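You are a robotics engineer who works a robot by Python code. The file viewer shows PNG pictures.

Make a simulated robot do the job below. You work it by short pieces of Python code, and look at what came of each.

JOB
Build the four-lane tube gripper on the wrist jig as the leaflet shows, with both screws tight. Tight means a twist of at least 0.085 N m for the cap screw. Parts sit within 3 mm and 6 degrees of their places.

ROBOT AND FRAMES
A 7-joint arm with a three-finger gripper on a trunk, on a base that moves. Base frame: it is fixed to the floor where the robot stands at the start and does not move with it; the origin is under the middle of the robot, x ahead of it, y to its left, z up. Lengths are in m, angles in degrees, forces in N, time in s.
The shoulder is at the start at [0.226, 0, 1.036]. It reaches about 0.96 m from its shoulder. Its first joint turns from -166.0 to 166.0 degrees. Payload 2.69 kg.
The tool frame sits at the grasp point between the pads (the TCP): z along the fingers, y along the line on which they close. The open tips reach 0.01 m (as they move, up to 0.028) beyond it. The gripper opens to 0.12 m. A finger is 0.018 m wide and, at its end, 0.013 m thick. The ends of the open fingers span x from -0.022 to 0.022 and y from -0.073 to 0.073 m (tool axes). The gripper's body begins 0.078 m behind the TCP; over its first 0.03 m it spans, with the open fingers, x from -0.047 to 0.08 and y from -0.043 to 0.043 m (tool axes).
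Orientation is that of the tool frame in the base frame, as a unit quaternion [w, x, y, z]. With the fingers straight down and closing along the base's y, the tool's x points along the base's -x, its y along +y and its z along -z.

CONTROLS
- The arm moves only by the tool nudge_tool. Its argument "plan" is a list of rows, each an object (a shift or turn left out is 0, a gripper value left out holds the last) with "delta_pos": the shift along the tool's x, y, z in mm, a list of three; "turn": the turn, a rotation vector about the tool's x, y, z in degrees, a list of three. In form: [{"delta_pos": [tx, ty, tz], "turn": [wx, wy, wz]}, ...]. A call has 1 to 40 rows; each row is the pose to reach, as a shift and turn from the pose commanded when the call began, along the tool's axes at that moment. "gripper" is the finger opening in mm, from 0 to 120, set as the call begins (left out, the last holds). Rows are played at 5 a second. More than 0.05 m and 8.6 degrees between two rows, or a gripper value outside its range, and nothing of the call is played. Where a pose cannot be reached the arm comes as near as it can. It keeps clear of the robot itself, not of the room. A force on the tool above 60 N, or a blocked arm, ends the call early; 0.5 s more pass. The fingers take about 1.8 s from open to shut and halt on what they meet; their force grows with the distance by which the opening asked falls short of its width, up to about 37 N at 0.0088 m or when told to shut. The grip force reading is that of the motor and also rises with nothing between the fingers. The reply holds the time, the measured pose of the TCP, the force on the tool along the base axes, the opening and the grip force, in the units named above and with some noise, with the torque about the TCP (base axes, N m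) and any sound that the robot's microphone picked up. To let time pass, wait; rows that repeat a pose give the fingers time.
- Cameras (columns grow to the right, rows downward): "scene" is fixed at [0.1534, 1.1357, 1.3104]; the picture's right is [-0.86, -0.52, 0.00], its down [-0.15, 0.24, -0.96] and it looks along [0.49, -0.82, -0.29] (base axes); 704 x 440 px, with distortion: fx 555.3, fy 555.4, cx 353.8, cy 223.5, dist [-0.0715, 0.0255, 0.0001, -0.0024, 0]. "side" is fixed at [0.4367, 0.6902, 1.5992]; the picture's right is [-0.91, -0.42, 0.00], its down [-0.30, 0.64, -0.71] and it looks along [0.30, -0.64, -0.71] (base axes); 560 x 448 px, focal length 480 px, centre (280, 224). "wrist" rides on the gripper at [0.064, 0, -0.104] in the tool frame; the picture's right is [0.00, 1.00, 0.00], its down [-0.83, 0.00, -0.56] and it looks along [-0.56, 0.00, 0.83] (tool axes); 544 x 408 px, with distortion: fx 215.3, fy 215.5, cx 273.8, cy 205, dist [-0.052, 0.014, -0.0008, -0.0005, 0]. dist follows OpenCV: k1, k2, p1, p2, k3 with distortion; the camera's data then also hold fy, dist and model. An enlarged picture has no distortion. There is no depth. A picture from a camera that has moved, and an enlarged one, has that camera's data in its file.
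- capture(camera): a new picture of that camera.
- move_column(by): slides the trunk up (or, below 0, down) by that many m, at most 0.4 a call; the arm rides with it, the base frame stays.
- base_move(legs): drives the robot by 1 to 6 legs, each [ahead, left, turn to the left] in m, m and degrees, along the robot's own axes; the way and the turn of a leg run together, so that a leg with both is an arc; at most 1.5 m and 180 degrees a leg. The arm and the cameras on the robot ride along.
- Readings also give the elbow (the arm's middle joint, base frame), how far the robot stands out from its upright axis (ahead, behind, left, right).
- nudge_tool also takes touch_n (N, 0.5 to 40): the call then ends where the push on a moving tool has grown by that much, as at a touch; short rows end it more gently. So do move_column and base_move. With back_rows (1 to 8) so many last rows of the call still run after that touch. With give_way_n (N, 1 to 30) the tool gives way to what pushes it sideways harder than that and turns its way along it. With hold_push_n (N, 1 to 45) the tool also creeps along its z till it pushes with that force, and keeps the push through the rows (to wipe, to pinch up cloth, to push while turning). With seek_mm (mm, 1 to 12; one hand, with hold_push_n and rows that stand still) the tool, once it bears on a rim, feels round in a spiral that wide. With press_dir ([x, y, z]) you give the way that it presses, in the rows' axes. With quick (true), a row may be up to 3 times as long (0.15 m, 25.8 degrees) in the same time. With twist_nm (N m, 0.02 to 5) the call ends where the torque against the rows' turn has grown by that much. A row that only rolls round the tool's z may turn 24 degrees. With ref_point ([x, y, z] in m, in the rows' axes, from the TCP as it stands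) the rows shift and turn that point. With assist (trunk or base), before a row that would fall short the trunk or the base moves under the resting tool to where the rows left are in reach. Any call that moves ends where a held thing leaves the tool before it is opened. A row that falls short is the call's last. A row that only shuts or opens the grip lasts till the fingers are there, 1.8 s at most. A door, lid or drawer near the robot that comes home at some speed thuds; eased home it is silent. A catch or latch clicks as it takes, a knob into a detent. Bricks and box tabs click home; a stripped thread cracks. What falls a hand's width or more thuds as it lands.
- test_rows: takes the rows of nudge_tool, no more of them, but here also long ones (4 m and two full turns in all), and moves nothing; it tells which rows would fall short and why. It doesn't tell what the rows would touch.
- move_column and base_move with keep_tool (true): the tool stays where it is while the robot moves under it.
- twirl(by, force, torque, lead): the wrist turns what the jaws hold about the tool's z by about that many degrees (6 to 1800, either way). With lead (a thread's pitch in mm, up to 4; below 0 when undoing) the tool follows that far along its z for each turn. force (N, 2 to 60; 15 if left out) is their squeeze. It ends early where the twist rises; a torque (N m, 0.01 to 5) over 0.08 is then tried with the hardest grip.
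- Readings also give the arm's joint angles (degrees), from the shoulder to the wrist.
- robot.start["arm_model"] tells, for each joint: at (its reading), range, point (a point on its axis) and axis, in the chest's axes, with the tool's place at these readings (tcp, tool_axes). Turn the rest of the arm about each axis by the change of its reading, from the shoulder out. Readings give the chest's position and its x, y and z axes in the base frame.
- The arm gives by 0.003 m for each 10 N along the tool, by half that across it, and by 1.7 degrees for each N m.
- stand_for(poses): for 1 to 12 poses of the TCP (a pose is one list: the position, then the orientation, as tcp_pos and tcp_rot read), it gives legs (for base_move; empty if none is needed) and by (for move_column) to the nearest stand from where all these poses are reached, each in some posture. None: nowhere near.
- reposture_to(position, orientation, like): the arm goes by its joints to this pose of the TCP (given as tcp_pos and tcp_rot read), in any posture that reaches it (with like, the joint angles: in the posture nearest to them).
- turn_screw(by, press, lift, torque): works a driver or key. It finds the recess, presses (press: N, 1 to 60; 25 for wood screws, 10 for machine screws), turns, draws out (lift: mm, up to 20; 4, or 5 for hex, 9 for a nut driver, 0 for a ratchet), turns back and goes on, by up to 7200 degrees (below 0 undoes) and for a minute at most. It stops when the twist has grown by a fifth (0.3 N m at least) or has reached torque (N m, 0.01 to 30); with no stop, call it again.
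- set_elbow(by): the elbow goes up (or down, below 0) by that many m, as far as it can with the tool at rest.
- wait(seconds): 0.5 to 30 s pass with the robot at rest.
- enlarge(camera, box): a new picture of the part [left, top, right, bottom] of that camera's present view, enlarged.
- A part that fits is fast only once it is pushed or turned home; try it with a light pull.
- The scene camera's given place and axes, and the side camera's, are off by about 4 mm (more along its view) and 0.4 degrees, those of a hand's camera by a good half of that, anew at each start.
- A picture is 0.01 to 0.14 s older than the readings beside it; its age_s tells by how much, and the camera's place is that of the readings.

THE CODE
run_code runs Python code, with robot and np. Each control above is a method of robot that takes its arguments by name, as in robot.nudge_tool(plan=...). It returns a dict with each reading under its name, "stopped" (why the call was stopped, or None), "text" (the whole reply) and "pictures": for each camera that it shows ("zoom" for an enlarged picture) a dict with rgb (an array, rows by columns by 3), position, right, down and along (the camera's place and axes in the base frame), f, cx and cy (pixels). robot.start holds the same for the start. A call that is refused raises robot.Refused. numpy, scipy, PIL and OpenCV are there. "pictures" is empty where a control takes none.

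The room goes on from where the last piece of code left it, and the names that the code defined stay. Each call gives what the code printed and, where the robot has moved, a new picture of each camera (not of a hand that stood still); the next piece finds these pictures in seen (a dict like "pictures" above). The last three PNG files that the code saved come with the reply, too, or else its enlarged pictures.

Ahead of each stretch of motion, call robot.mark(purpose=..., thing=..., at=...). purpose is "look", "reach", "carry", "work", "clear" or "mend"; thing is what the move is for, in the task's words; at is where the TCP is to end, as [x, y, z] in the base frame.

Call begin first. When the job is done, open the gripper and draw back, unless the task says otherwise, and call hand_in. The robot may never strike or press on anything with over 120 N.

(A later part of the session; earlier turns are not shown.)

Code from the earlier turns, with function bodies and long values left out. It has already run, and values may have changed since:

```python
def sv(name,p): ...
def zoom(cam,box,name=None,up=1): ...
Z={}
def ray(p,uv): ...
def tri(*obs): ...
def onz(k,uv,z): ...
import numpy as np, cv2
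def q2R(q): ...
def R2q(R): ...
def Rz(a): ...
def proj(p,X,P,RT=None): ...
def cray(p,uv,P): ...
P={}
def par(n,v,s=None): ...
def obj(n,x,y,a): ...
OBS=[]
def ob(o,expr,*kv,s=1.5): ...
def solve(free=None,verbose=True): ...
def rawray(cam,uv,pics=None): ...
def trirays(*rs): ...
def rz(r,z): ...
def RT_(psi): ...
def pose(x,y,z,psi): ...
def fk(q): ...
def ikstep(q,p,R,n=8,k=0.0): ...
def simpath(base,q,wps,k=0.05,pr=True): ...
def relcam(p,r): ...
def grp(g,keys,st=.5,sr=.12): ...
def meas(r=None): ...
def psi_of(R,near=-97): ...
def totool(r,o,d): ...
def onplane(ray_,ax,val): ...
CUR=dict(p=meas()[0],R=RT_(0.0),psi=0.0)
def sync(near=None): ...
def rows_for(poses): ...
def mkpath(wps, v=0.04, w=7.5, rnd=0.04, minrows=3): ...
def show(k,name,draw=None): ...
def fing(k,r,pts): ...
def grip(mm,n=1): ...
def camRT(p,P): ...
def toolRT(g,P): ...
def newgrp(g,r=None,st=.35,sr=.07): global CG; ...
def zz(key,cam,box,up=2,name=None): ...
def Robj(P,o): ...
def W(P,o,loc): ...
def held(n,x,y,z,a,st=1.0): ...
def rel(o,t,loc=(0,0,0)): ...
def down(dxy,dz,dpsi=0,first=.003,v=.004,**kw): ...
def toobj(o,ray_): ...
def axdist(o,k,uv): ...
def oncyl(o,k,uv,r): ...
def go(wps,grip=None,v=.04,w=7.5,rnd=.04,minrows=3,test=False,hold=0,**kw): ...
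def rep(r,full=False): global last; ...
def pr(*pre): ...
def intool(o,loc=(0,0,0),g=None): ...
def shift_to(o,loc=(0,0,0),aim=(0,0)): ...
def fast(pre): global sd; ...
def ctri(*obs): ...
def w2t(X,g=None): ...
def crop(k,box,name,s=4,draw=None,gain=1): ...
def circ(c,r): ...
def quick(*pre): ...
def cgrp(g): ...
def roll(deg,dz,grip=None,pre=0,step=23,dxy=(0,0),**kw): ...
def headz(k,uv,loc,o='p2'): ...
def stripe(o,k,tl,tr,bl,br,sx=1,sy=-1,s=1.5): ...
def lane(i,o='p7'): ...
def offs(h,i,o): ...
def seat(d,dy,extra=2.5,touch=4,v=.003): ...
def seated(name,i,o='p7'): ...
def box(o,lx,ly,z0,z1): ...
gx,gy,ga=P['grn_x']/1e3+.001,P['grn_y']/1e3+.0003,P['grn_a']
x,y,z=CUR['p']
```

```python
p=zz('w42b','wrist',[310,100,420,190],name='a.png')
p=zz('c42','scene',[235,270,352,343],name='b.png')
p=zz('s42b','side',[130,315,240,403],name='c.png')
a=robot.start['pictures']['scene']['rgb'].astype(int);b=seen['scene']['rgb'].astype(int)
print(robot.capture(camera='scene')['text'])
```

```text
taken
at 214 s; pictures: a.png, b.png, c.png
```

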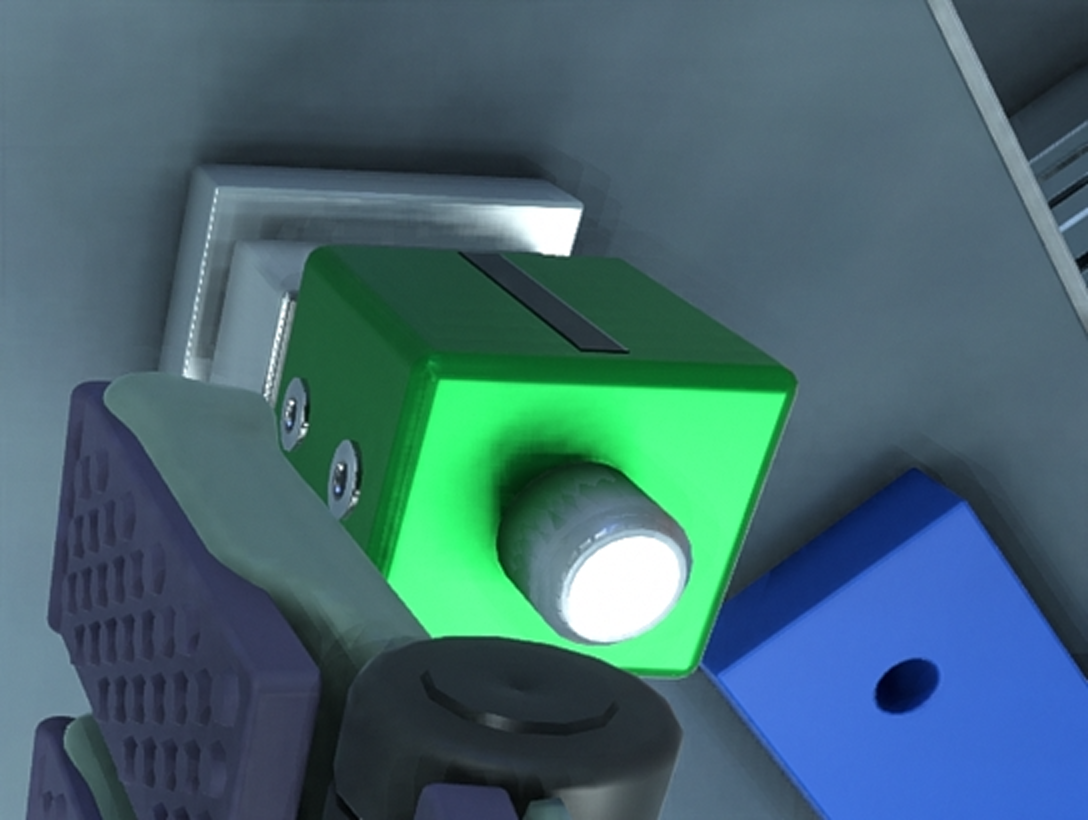

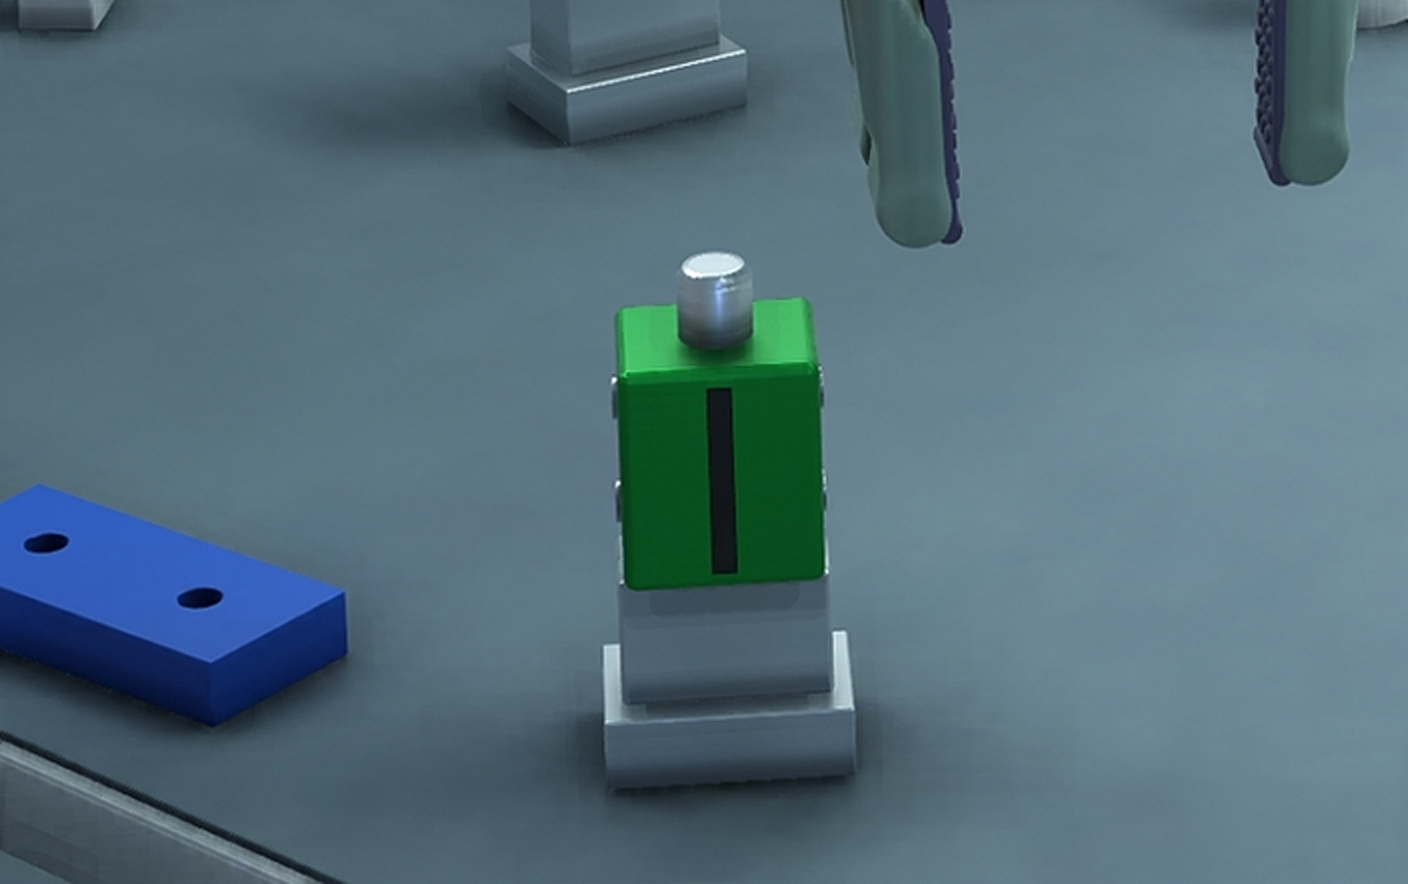

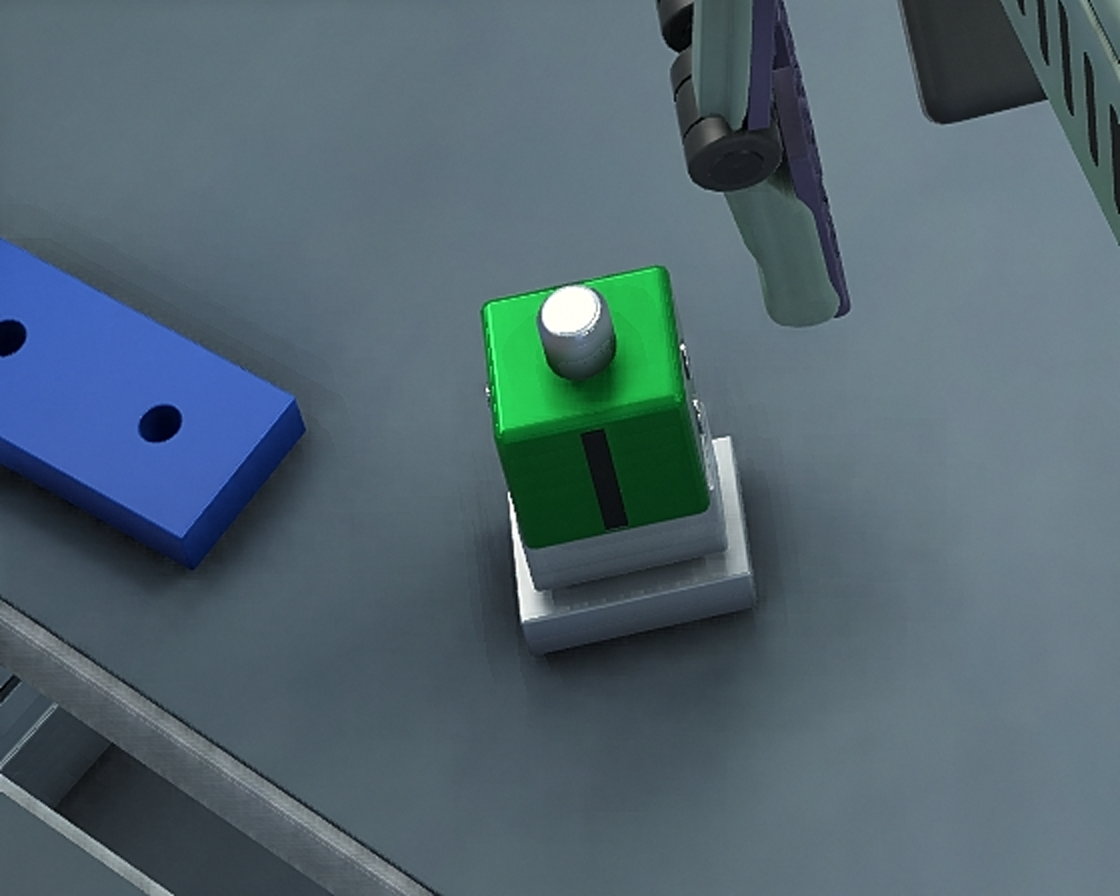

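```python
obj('gn',760,370,-142)
k='c42'
stripe('gn',k,(707,389),(731,388),(712,574),(737,573));ob('gn','(-fL,-fW,fH)',(k,(604,724)));ob('gn','(fL,-fW,fH)',(k,(855,709)));ob('gn','(-fL,fW,fH)',(k,(602,646)));ob('gn','(fL,fW,fH)',(k,(847,632)));ob('gn','(0,0,cH)',(k,(714,264)))
k='s42b'
stripe('gn',k,(581,433),(604,429),(605,530),(628,525));ob('gn','(-fL,-fW,fH)',(k,(523,624)));ob('gn','(fL,-fW,fH)',(k,(753,573)));ob('gn','(fL,fW,fH)',(k,(731,437)));ob('gn','(0,0,cH)',(k,(573,309)))
k='w42b'
stripe('gn',k,(582,351),(629,353),(458,251),(500,254),sx=-1,s=2);ob('gn','(fL,-fW,fH)',(k,(215,186)),s=2);ob('gn','(-fL,-fW,fH)',(k,(584,206)),s=2);ob('gn','(0,0,cH)',(k,(624,588)),s=2)
ob('hold','(hS,0,hH)',(k,(907,685)),s=2);ob('hold','(hL,hW,hH)',(k,(719,677)),s=2);ob('hold','(hL,-hW,hH)',(k,(965,501)),s=2)
quick('gn_','g42_');print(intool('gn',(0,0,60)))
```

```text
rms 9.894391042378778
  big gn (-1*sw,-1*cW,sz1) c42 [-36.8412   2.5777]
  big gn (1*sw,-1*cW,sz1) c42 [-35.7994   2.2014]
  big gn (-1*sw,-1*cW,sz0) c42 [-35.1834   3.6398]
  big gn (1*sw,-1*cW,sz0) c42 [-35.3633   3.1893]
  big gn (-fL,-fW,fH) c42 [-34.4549   3.1894]
  big gn (fL,-fW,fH) c42 [-36.6587   2.9842]
  big gn (-fL,fW,fH) c42 [-33.7316   2.9719]
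  big gn (fL,fW,fH) c42 [-35.8523   2.4829]
  big gn (0,0,cH) c42 [-36.4039   4.9864]
  big gn (-1*sw,-1*cW,sz1) s42b [ 5.21   -1.3878]
  big gn (1*sw,-1*cW,sz1) s42b [ 5.8769 -2.3625]
  big gn (-1*sw,-1*cW,sz0) s42b [ 6.7115 -1.56  ]
  big gn (1*sw,-1*cW,sz0) s42b [ 6.7158 -1.4752]
  big gn (-fL,-fW,fH) s42b [ 4.7686 -2.6482]
  big gn (fL,fW,fH) s42b [ 4.8476 -1.746 ]
  big gn (0,0,cH) s42b [4.535  0.7899]
  big gn (-1*sw,-1*cW,sz0) w42b [-4.7536  0.4246]
  big gn (-fL,-fW,fH) w42b [-9.0714  2.0221]
  big gn (0,0,cH) w42b [-2.146  -6.0948]
  big hold (hL,hW,hH) w42b [ 6.5726 -3.4921]
  big hold (hL,-hW,hH) w42b [4.9735 3.6036]
g42_t0=-4.88(0.45)  g42_r0=-0.01(0.11)  g42_t1=-4.12(0.27)  g42_r1=-0.63(0.13)  g42_t2=-0.24(0.48)  g42_r2=0.88(0.15)  gn_x=761.71(0.20)  gn_y=365.63(0.14)  gn_a=-141.21(0.35)
(array([ 2.2444, 73.6141, 62.3527]), np.float64(-47.7840736010452))
at 214 s; pictures: none, as the robot has not moved
```

```python
print([(o[0],o[1],o[3],o[4]) for o in OBS if o[0]=='gn' or o[3] in('w42b','w42','c42','s42b')])
print(Z['c42']['box'] if 'box' in Z['c42'] else Z['c42'].keys())
from PIL import Image
a=robot.capture(camera='scene')['pictures']['scene'];b=robot.capture(camera='side')['pictures']['side'];c=robot.capture(camera='wrist')['pictures']['wrist']
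for n,p in (('a.png',a),('b.png',b),('c.png',c)):
    sv(n,cv2.resize(p['rgb'],None,fx=2,fy=2,interpolation=cv2.INTER_CUBIC))
```

```text
[('gn', '(-1*sw,-1*cW,sz1)', 'c42', array([707., 389.])), ('gn', '(1*sw,-1*cW,sz1)', 'c42', array([731., 388.])), ('gn', '(-1*sw,-1*cW,sz0)', 'c42', array([712., 574.])), ('gn', '(1*sw,-1*cW,sz0)', 'c42', array([737., 573.])), ('gn', '(-fL,-fW,fH)', 'c42', array([604., 724.])), ('gn', '(fL,-fW,fH)', 'c42', array([855., 709.])), ('gn', '(-fL,fW,fH)', 'c42', array([602., 646.])), ('gn', '(fL,fW,fH)', 'c42', array([847., 632.])), ('gn', '(0,0,cH)', 'c42', array([714., 264.])), ('gn', '(-1*sw,-1*cW,sz1)', 's42b', array([581., 433.])), ('gn', '(1*sw,-1*cW,sz1)', 's42b', array([604., 429.])), ('gn', '(-1*sw,-1*cW,sz0)', 's42b', array([605., 530.])), ('gn', '(1*sw,-1*cW,sz0)', 's42b', array([628., 525.])), ('gn', '(-fL,-fW,fH)', 's42b', array([523., 624.])), ('gn', '(fL,-fW,fH)', 's42b', array([753., 573.])), ('gn', '(fL,fW,fH)', 's42b', array([731., 437.])), ('gn', '(0,0,cH)', 's42b', array([573., 309.])), ('gn', '(1*sw,-1*cW,sz1)', 'w42b', array([582., 351.])), ('gn', '(-1*sw,-1*cW,sz1)', 'w42b', array([629., 353.])), ('gn', '(1*sw,-1*cW,sz0)', 'w42b', array([458., 251.])), ('gn', '(-1*sw,-1*cW,sz0)', 'w42b', array([500., 254.])), ('gn', '(fL,-fW,fH)', 'w42b', array([215., 186.])), ('gn', '(-fL,-fW,fH)', 'w42b', array([584., 206.])), ('gn', '(0,0,cH)', 'w42b', array([624., 588.])), ('hold', '(hS,0,hH)', 'w42b', array([907., 685.])), ('hold', '(hL,hW,hH)', 'w42b', array([719., 677.])), ('hold', '(hL,-hW,hH)', 'w42b', array([965., 501.]))]
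dict_keys(['position', 'right', 'down', 'along', 'f', 'cx', 'cy', 'age_s', 'rgb', 'cam', 'up', 'grp'])
at 214 s; pictures: a.png, b.png, c.png
```

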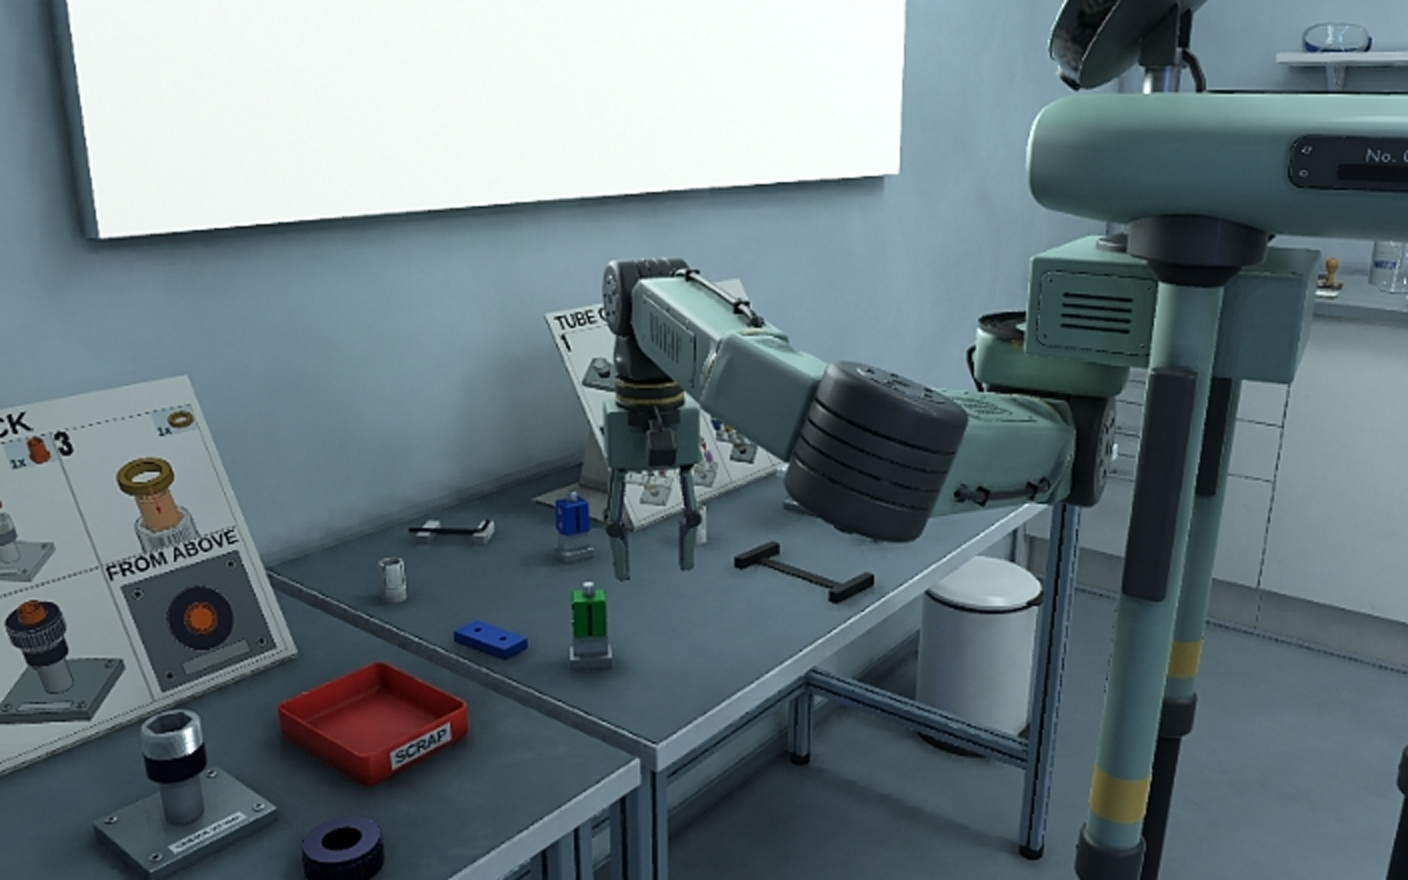

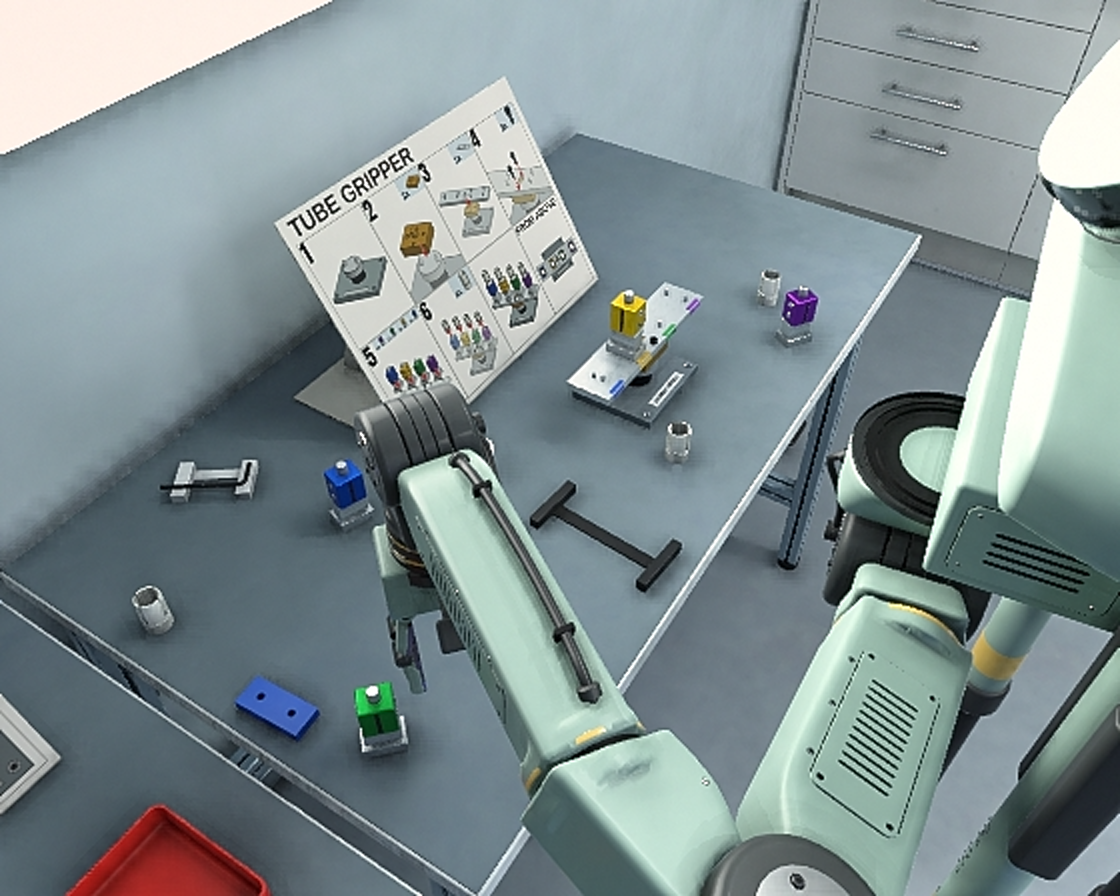

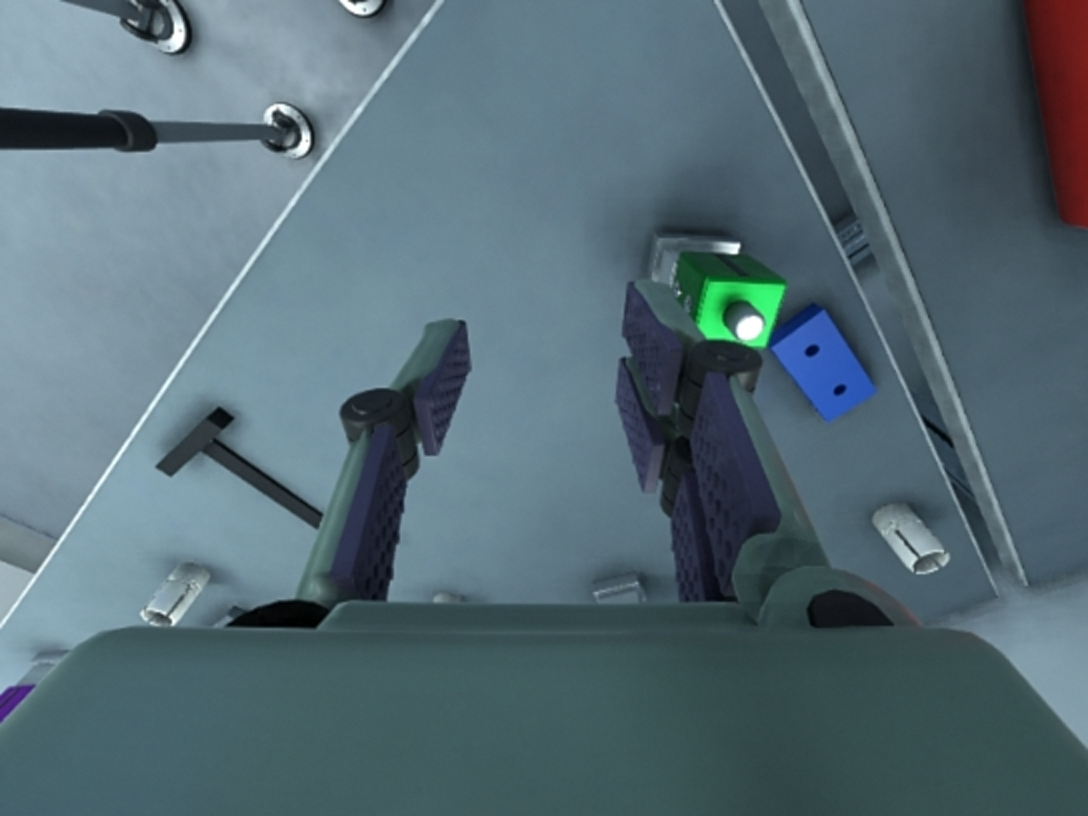

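```python
OBS[:]=[o for o in OBS if not(o[0]=='gn' or o[3]=='w42b')]
cgrp('g42')
print({k:round(v,2) for k,v in P.items() if k.startswith('g42')})
zz('c43','scene',[236,276,353,349],name='a.png');zz('s43','side',[143,321,236,395.4],name='b.png');zz('w43','wrist',[310,100,450,205],name='c.png')
for k,n in (('c43','a.png'),('s43','b.png'),('w43','c.png')):
    show(k,n,box('gn',P['fL'],P['fW'],0,P['fH'])+[W(P,'gn',(0,0,P['cH']))])
```

```text
{'g42_t0': 0.0, 'g42_r0': 0.0, 'g42_t1': 0.0, 'g42_r1': 0.0, 'g42_t2': 0.0, 'g42_r2': 0.0}
at 214 s; pictures: a.png, b.png, c.png
```

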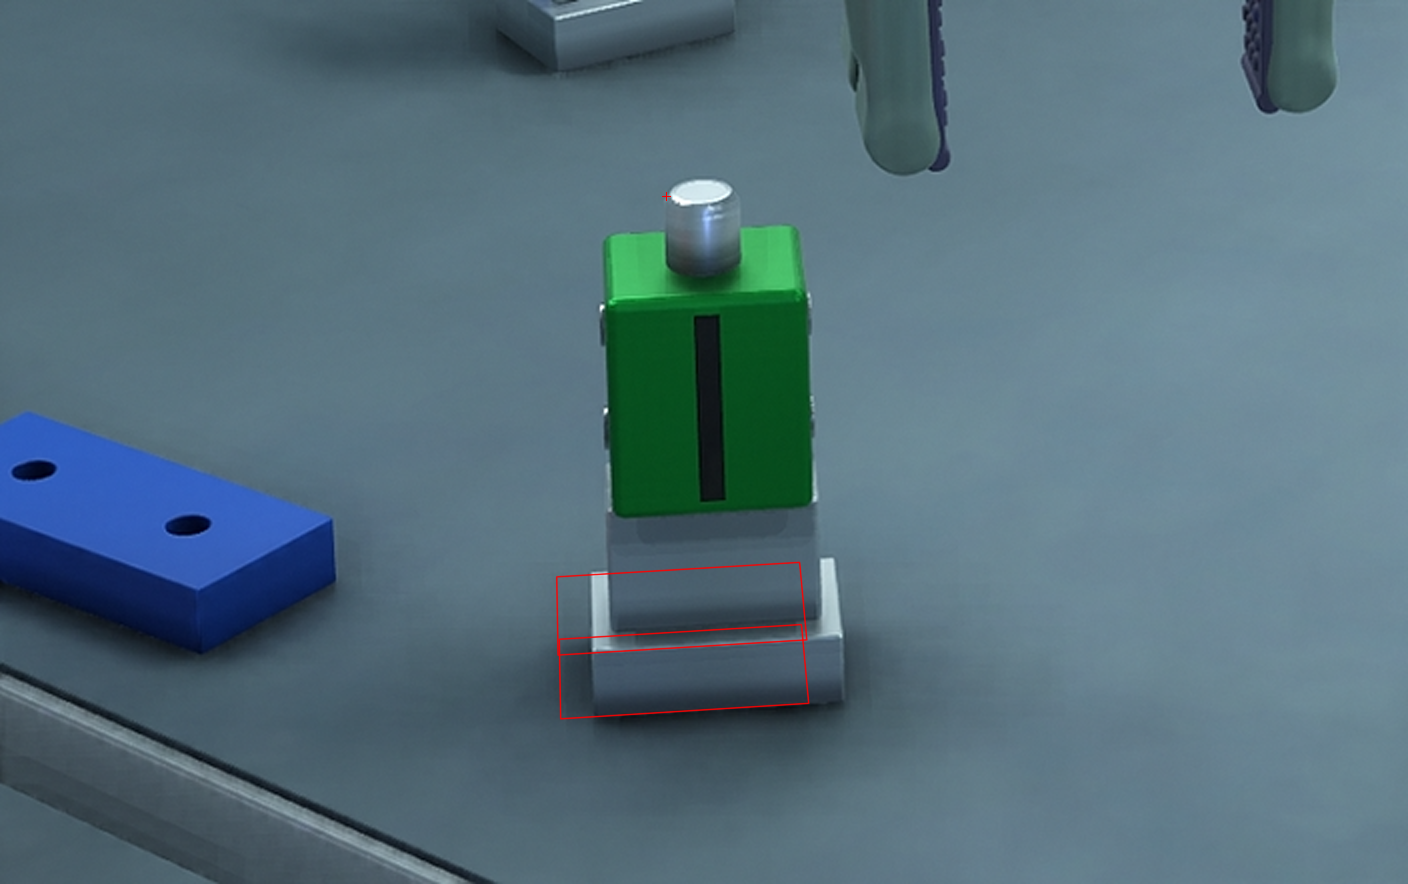

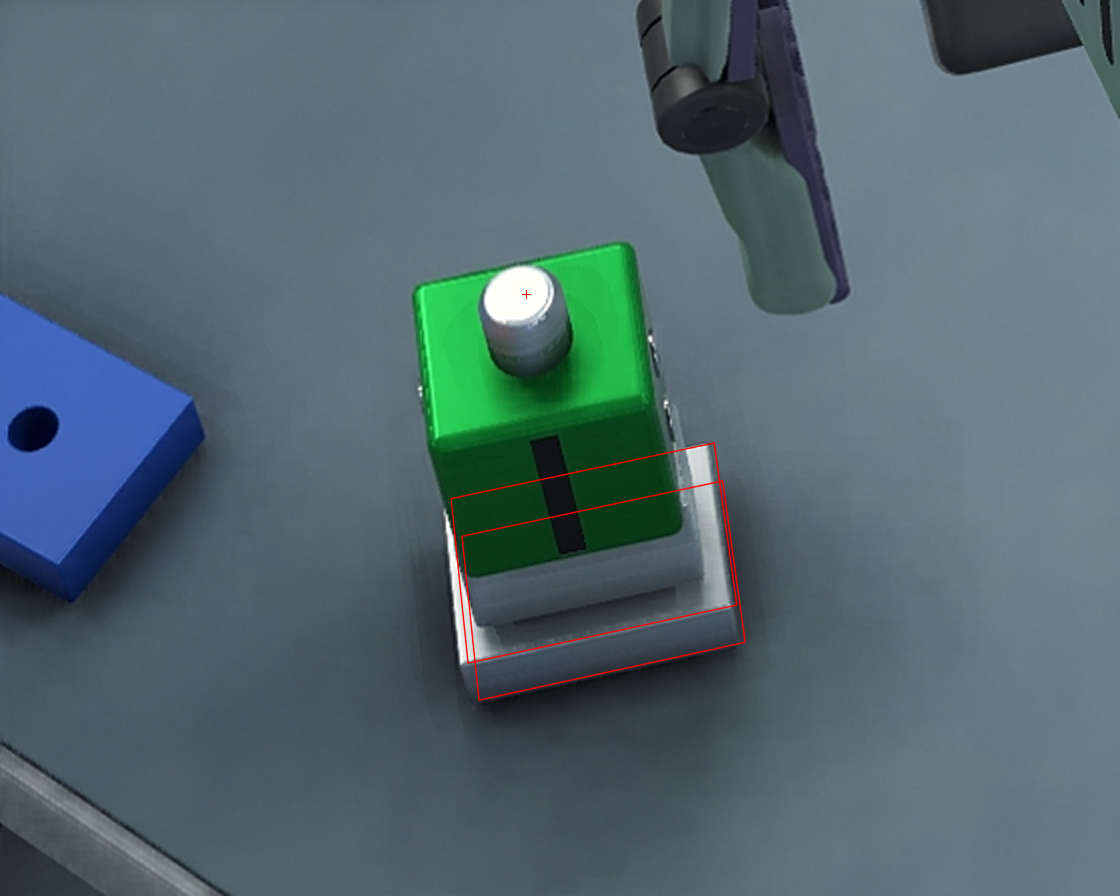

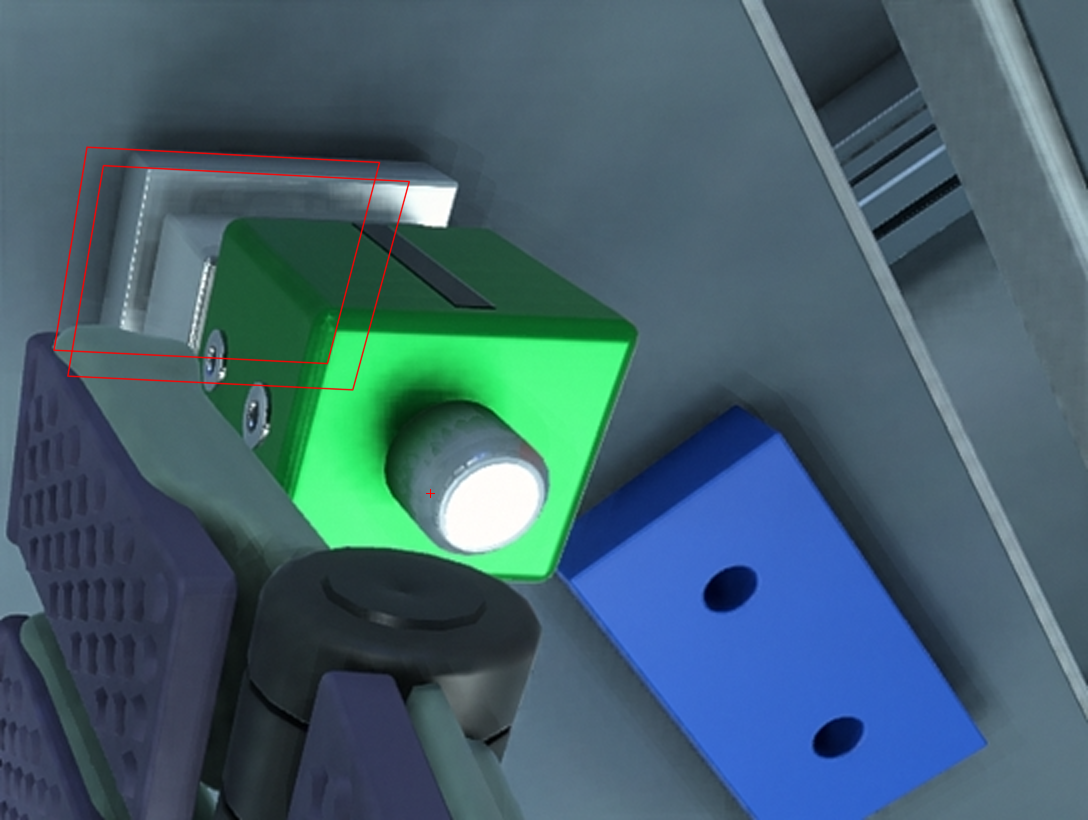

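```python
print({k:round(v,2) for k,v in P.items() if k.startswith('hold') or k in('hL','hW','hH','hS')})
print([(o[1],o[3],o[4]) for o in OBS if o[0]=='hold'])
print({k:round(v,3) for k,v in P.items() if k.startswith(('scene','side','wrist','tz'))})
for k,n in (('c43','a.png'),('s43','b.png'),('w43','c.png')):
    show(k,n,box('hold',P['hL'],P['hW'],0,P['hH'])+[W(P,'hold',(s*P['hS'],0,P['hH'])) for s in(1,-1)]+box('blu',P['fL'],P['fW'],0,P['fH']) if 'blu_x' in P else box('hold',P['hL'],P['hW'],0,P['hH']))
print([k for k in P if k.endswith('_x')])
```

```text
{'hold_x': np.float64(867.33), 'hold_y': np.float64(383.63), 'hold_a': np.float64(-183.29), 'hL': np.float64(35.82), 'hW': np.float64(15.75), 'hH': np.float64(11.15), 'hS': np.float64(18.05)}
[('(-hL,-hW,hH)', 's_scr', array([269., 432.])), ('(-hL,-hW,hH)', 'c_key', array([610., 698.])), ('(-hL,-hW,hH)', 'c_blk', array([264., 731.])), ('(hL,-hW,hH)', 's_scr', array([638., 638.])), ('(hL,-hW,hH)', 'c_key', array([882., 796.])), ('(hL,-hW,hH)', 'c_blk', array([573., 842.])), ('(hL,hW,hH)', 's_scr', array([770., 470.])), ('(hL,hW,hH)', 'c_key', array([999., 733.])), ('(hL,hW,hH)', 'c_blk', array([706., 771.])), ('(-hL,hW,hH)', 's_scr', array([409., 274.])), ('(hL,-hW,0)', 's_scr', array([651., 675.])), ('(hL,-hW,0)', 'c_key', array([884., 851.])), ('(hL,hW,0)', 's_scr', array([783., 509.])), ('(hL,hW,0)', 'c_key', array([1001.,  786.])), ('(-hS,0,hZ)', 's_scr', array([413.5, 365. ])), ('(-hS,0,hZ)', 'c_blk', array([403.5, 668. ])), ('(hS,0,hZ)', 's_scr', array([599., 466.])), ('(hS,0,hZ)', 'c_blk', array([558.5, 722. ])), ('(-hL,-hW,hH)', 'w2_scr', array([487.,  34.])), ('(-hL,hW,hH)', 'w2_scr', array([776., 357.])), ('(hL,hW,hH)', 'w2_scr', array([432., 769.])), ('(hL,-hW,hH)', 'w2_scr', array([155., 535.])), ('(-hL,hW,0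)', 'w2_scr', array([829., 357.])), ('(-hS,0,hZ)', 'w2_scr', array([475., 326.])), ('(hS,0,hZ)', 'w2_scr', array([299., 565.])), ('(hS,0,hZ)', 'w11', array([535., 530.])), ('(hS,0,hZ)', 'c11', array([740., 539.])), ('(-hS,0,hZ)', 'w11', array([912.5, 507. ])), ('(hL,-hW,hH)', 'w11', array([342., 347.])), ('(-hL,hW,hH)', 'w11', array([1055.,  603.])), ('(-hS,0,hZ)', 'w24', array([611.5, 520. ])), ('(hL,-hW,hH)', 'w24', array([ 36., 357.])), ('(hL,hW,hH)', 'w24', array([112., 653.])), ('(hS,0,hH)', 'w24', array([250.5, 503. ]))]
{'scene_t0': np.float64(-0.46), 'scene_r0': np.float64(-0.031), 'scene_t1': np.float64(-0.755), 'scene_r1': np.float64(-0.197), 'scene_t2': np.float64(-0.25), 'scene_r2': np.float64(-0.053), 'side_t0': np.float64(1.888), 'side_r0': np.float64(0.084), 'side_t1': np.float64(-2.019), 'side_r1': np.float64(-0.106), 'side_t2': np.float64(-0.87), 'side_r2': np.float64(-0.142), 'wrist_t0': np.float64(0.895), 'wrist_r0': np.float64(-0.073), 'wrist_t1': np.float64(1.585), 'wrist_r1': np.float64(-0.025), 'wrist_t2': np.float64(0.566), 'wrist_r2': np.float64(0.065), 'tz': np.float64(799.989)}
['jig_x', 'blk_x', 'bar_x', 'hold_x', 'blu_x', 'grn_x', 'yel_x', 'pur_x', 't1_x', 't2_x', 't3_x', 't4_x', 'hb_x', 'hr_x', 'pb_x', 'pr_x', 'p2_x', 'p3_x', 'p4_x', 'p5_x', 'p6_x', 'p7_x', 'hy_x', 'sy_x', 'gn_x']
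at 214 s; pictures: a.png, b.png, c.png
```

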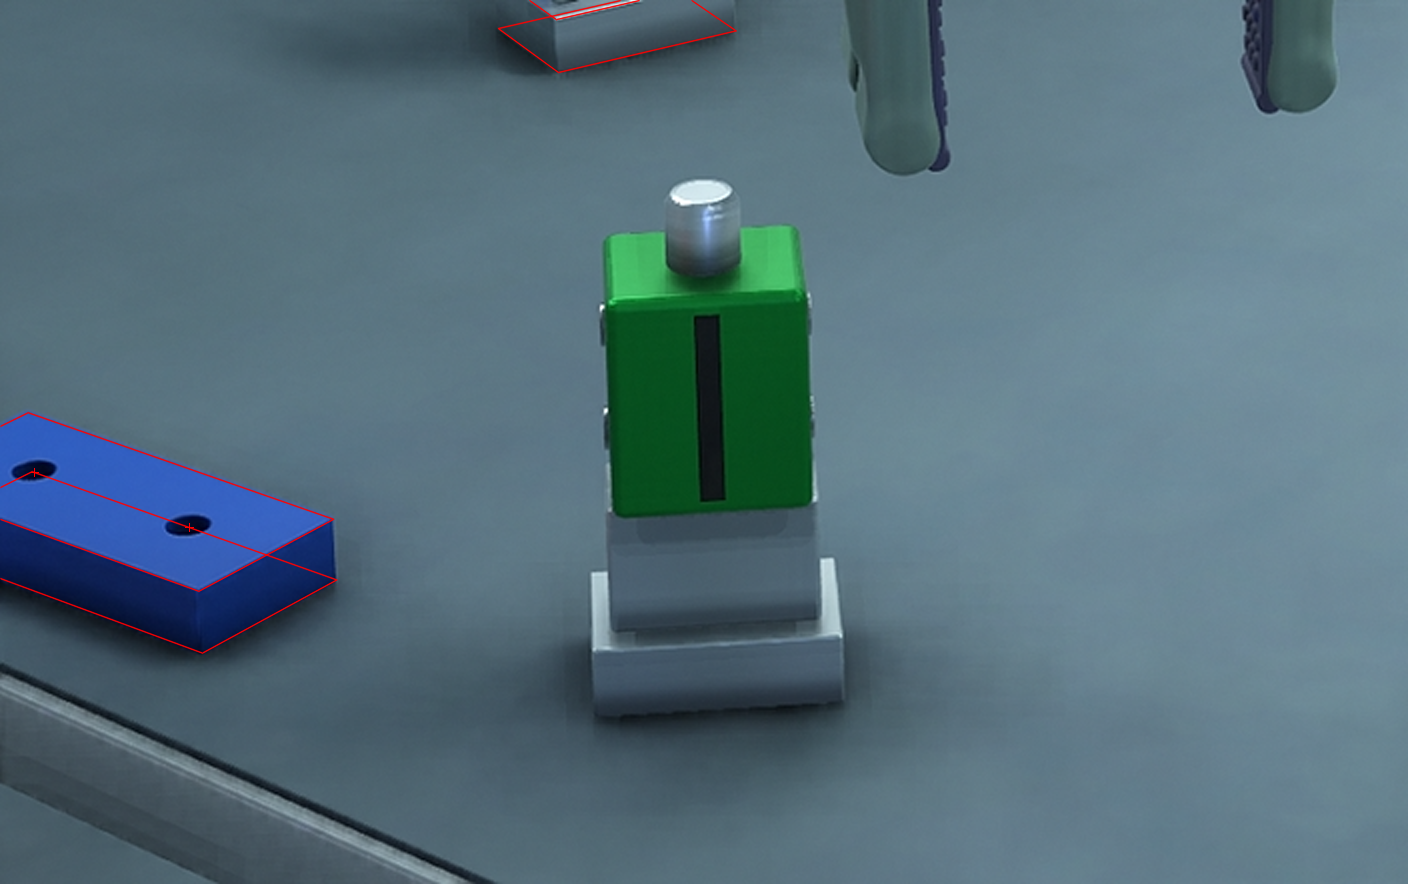

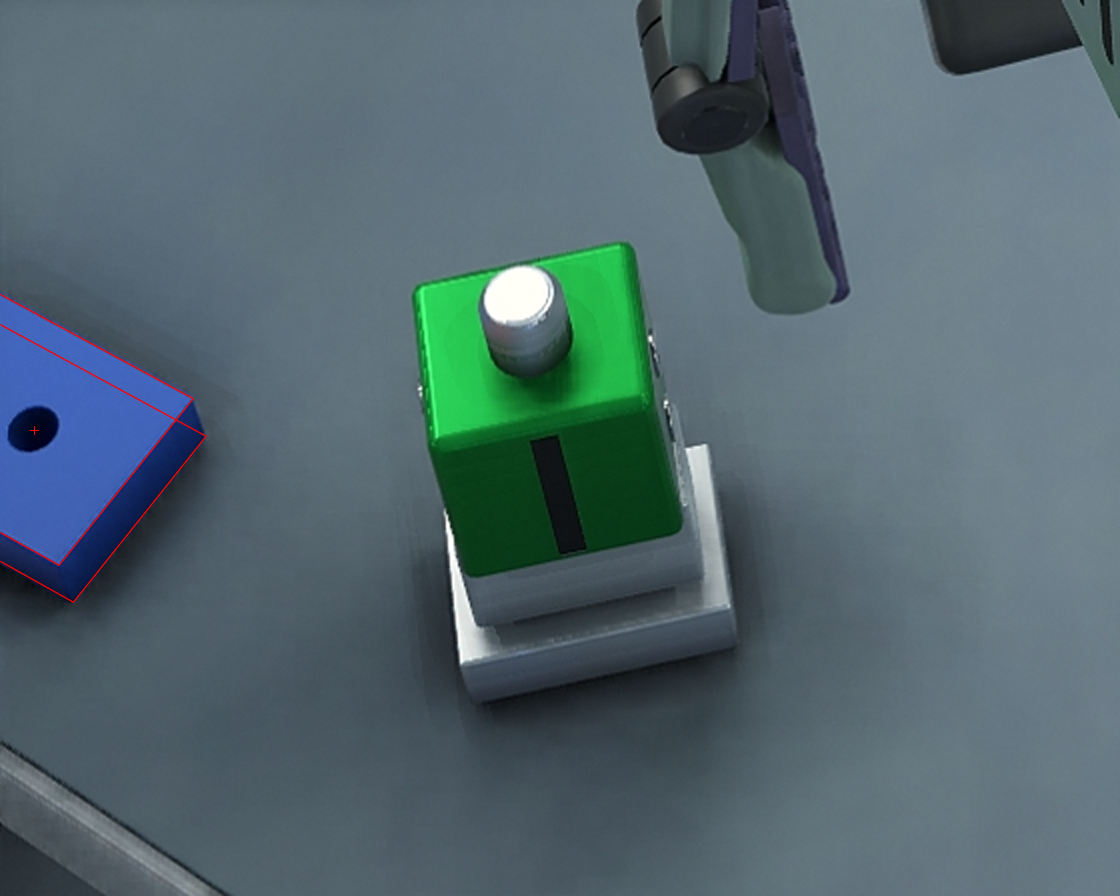

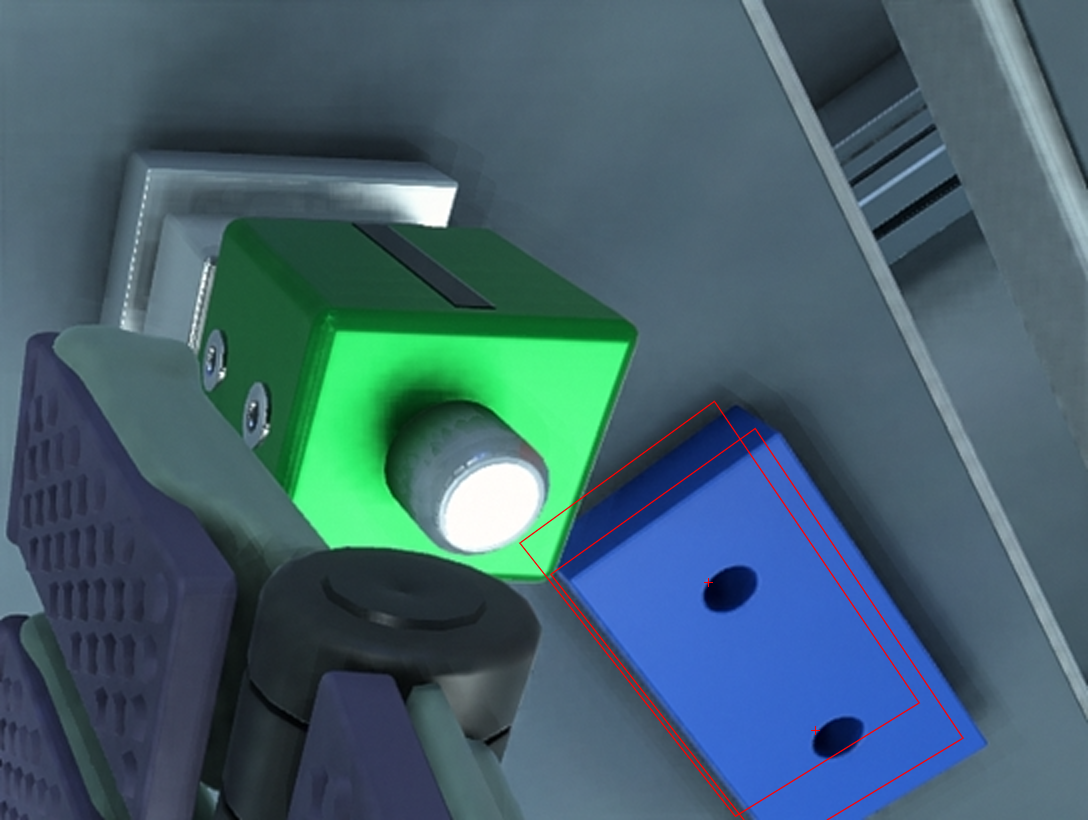

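```python
print({k:Z[k]['age_s'] for k in('c43','s43','w43')})
r=rep(robot.wait(seconds=1.0))
cgrp('g44')
zz('c44','scene',[236,276,353,349],name='a.png');zz('s44','side',[143,321,236,395.4],name='b.png');zz('w44','wrist',[310,100,450,205],name='c.png')
print({k:Z[k]['age_s'] for k in('c44','s44','w44')})
for k,n in (('c44','a.png'),('s44','b.png'),('w44','c.png')):
    show(k,n,box('gn',P['fL'],P['fW'],0,P['fH'])+[W(P,'gn',(0,0,P['cH']))]+box('hold',P['hL'],P['hW'],0,P['hH']))
```

```text
{'c43': 0.115, 's43': 0.092, 'w43': 0.083}
t 215.2 pos [0.7114 0.3196 0.9218] psi -48.92 zaxis [-0.0015 -0.0081] F [-1.3, 0.0, -0.2] T [-0.01, 0.01, -0.03] open 0.0502 gf 0.1 
  q [-92.2, 100.9, 74.0, 127.9, -108.8, -95.5, 10.8] elbow [0.4106, 0.5147, 1.1089]
  >> mean force: [0.03, -0.21, 0.15]
{'c44': 0.115, 's44': 0.092, 'w44': 0.084}
at 215 s; pictures: scene, wrist, side, a.png, b.png, c.png
```

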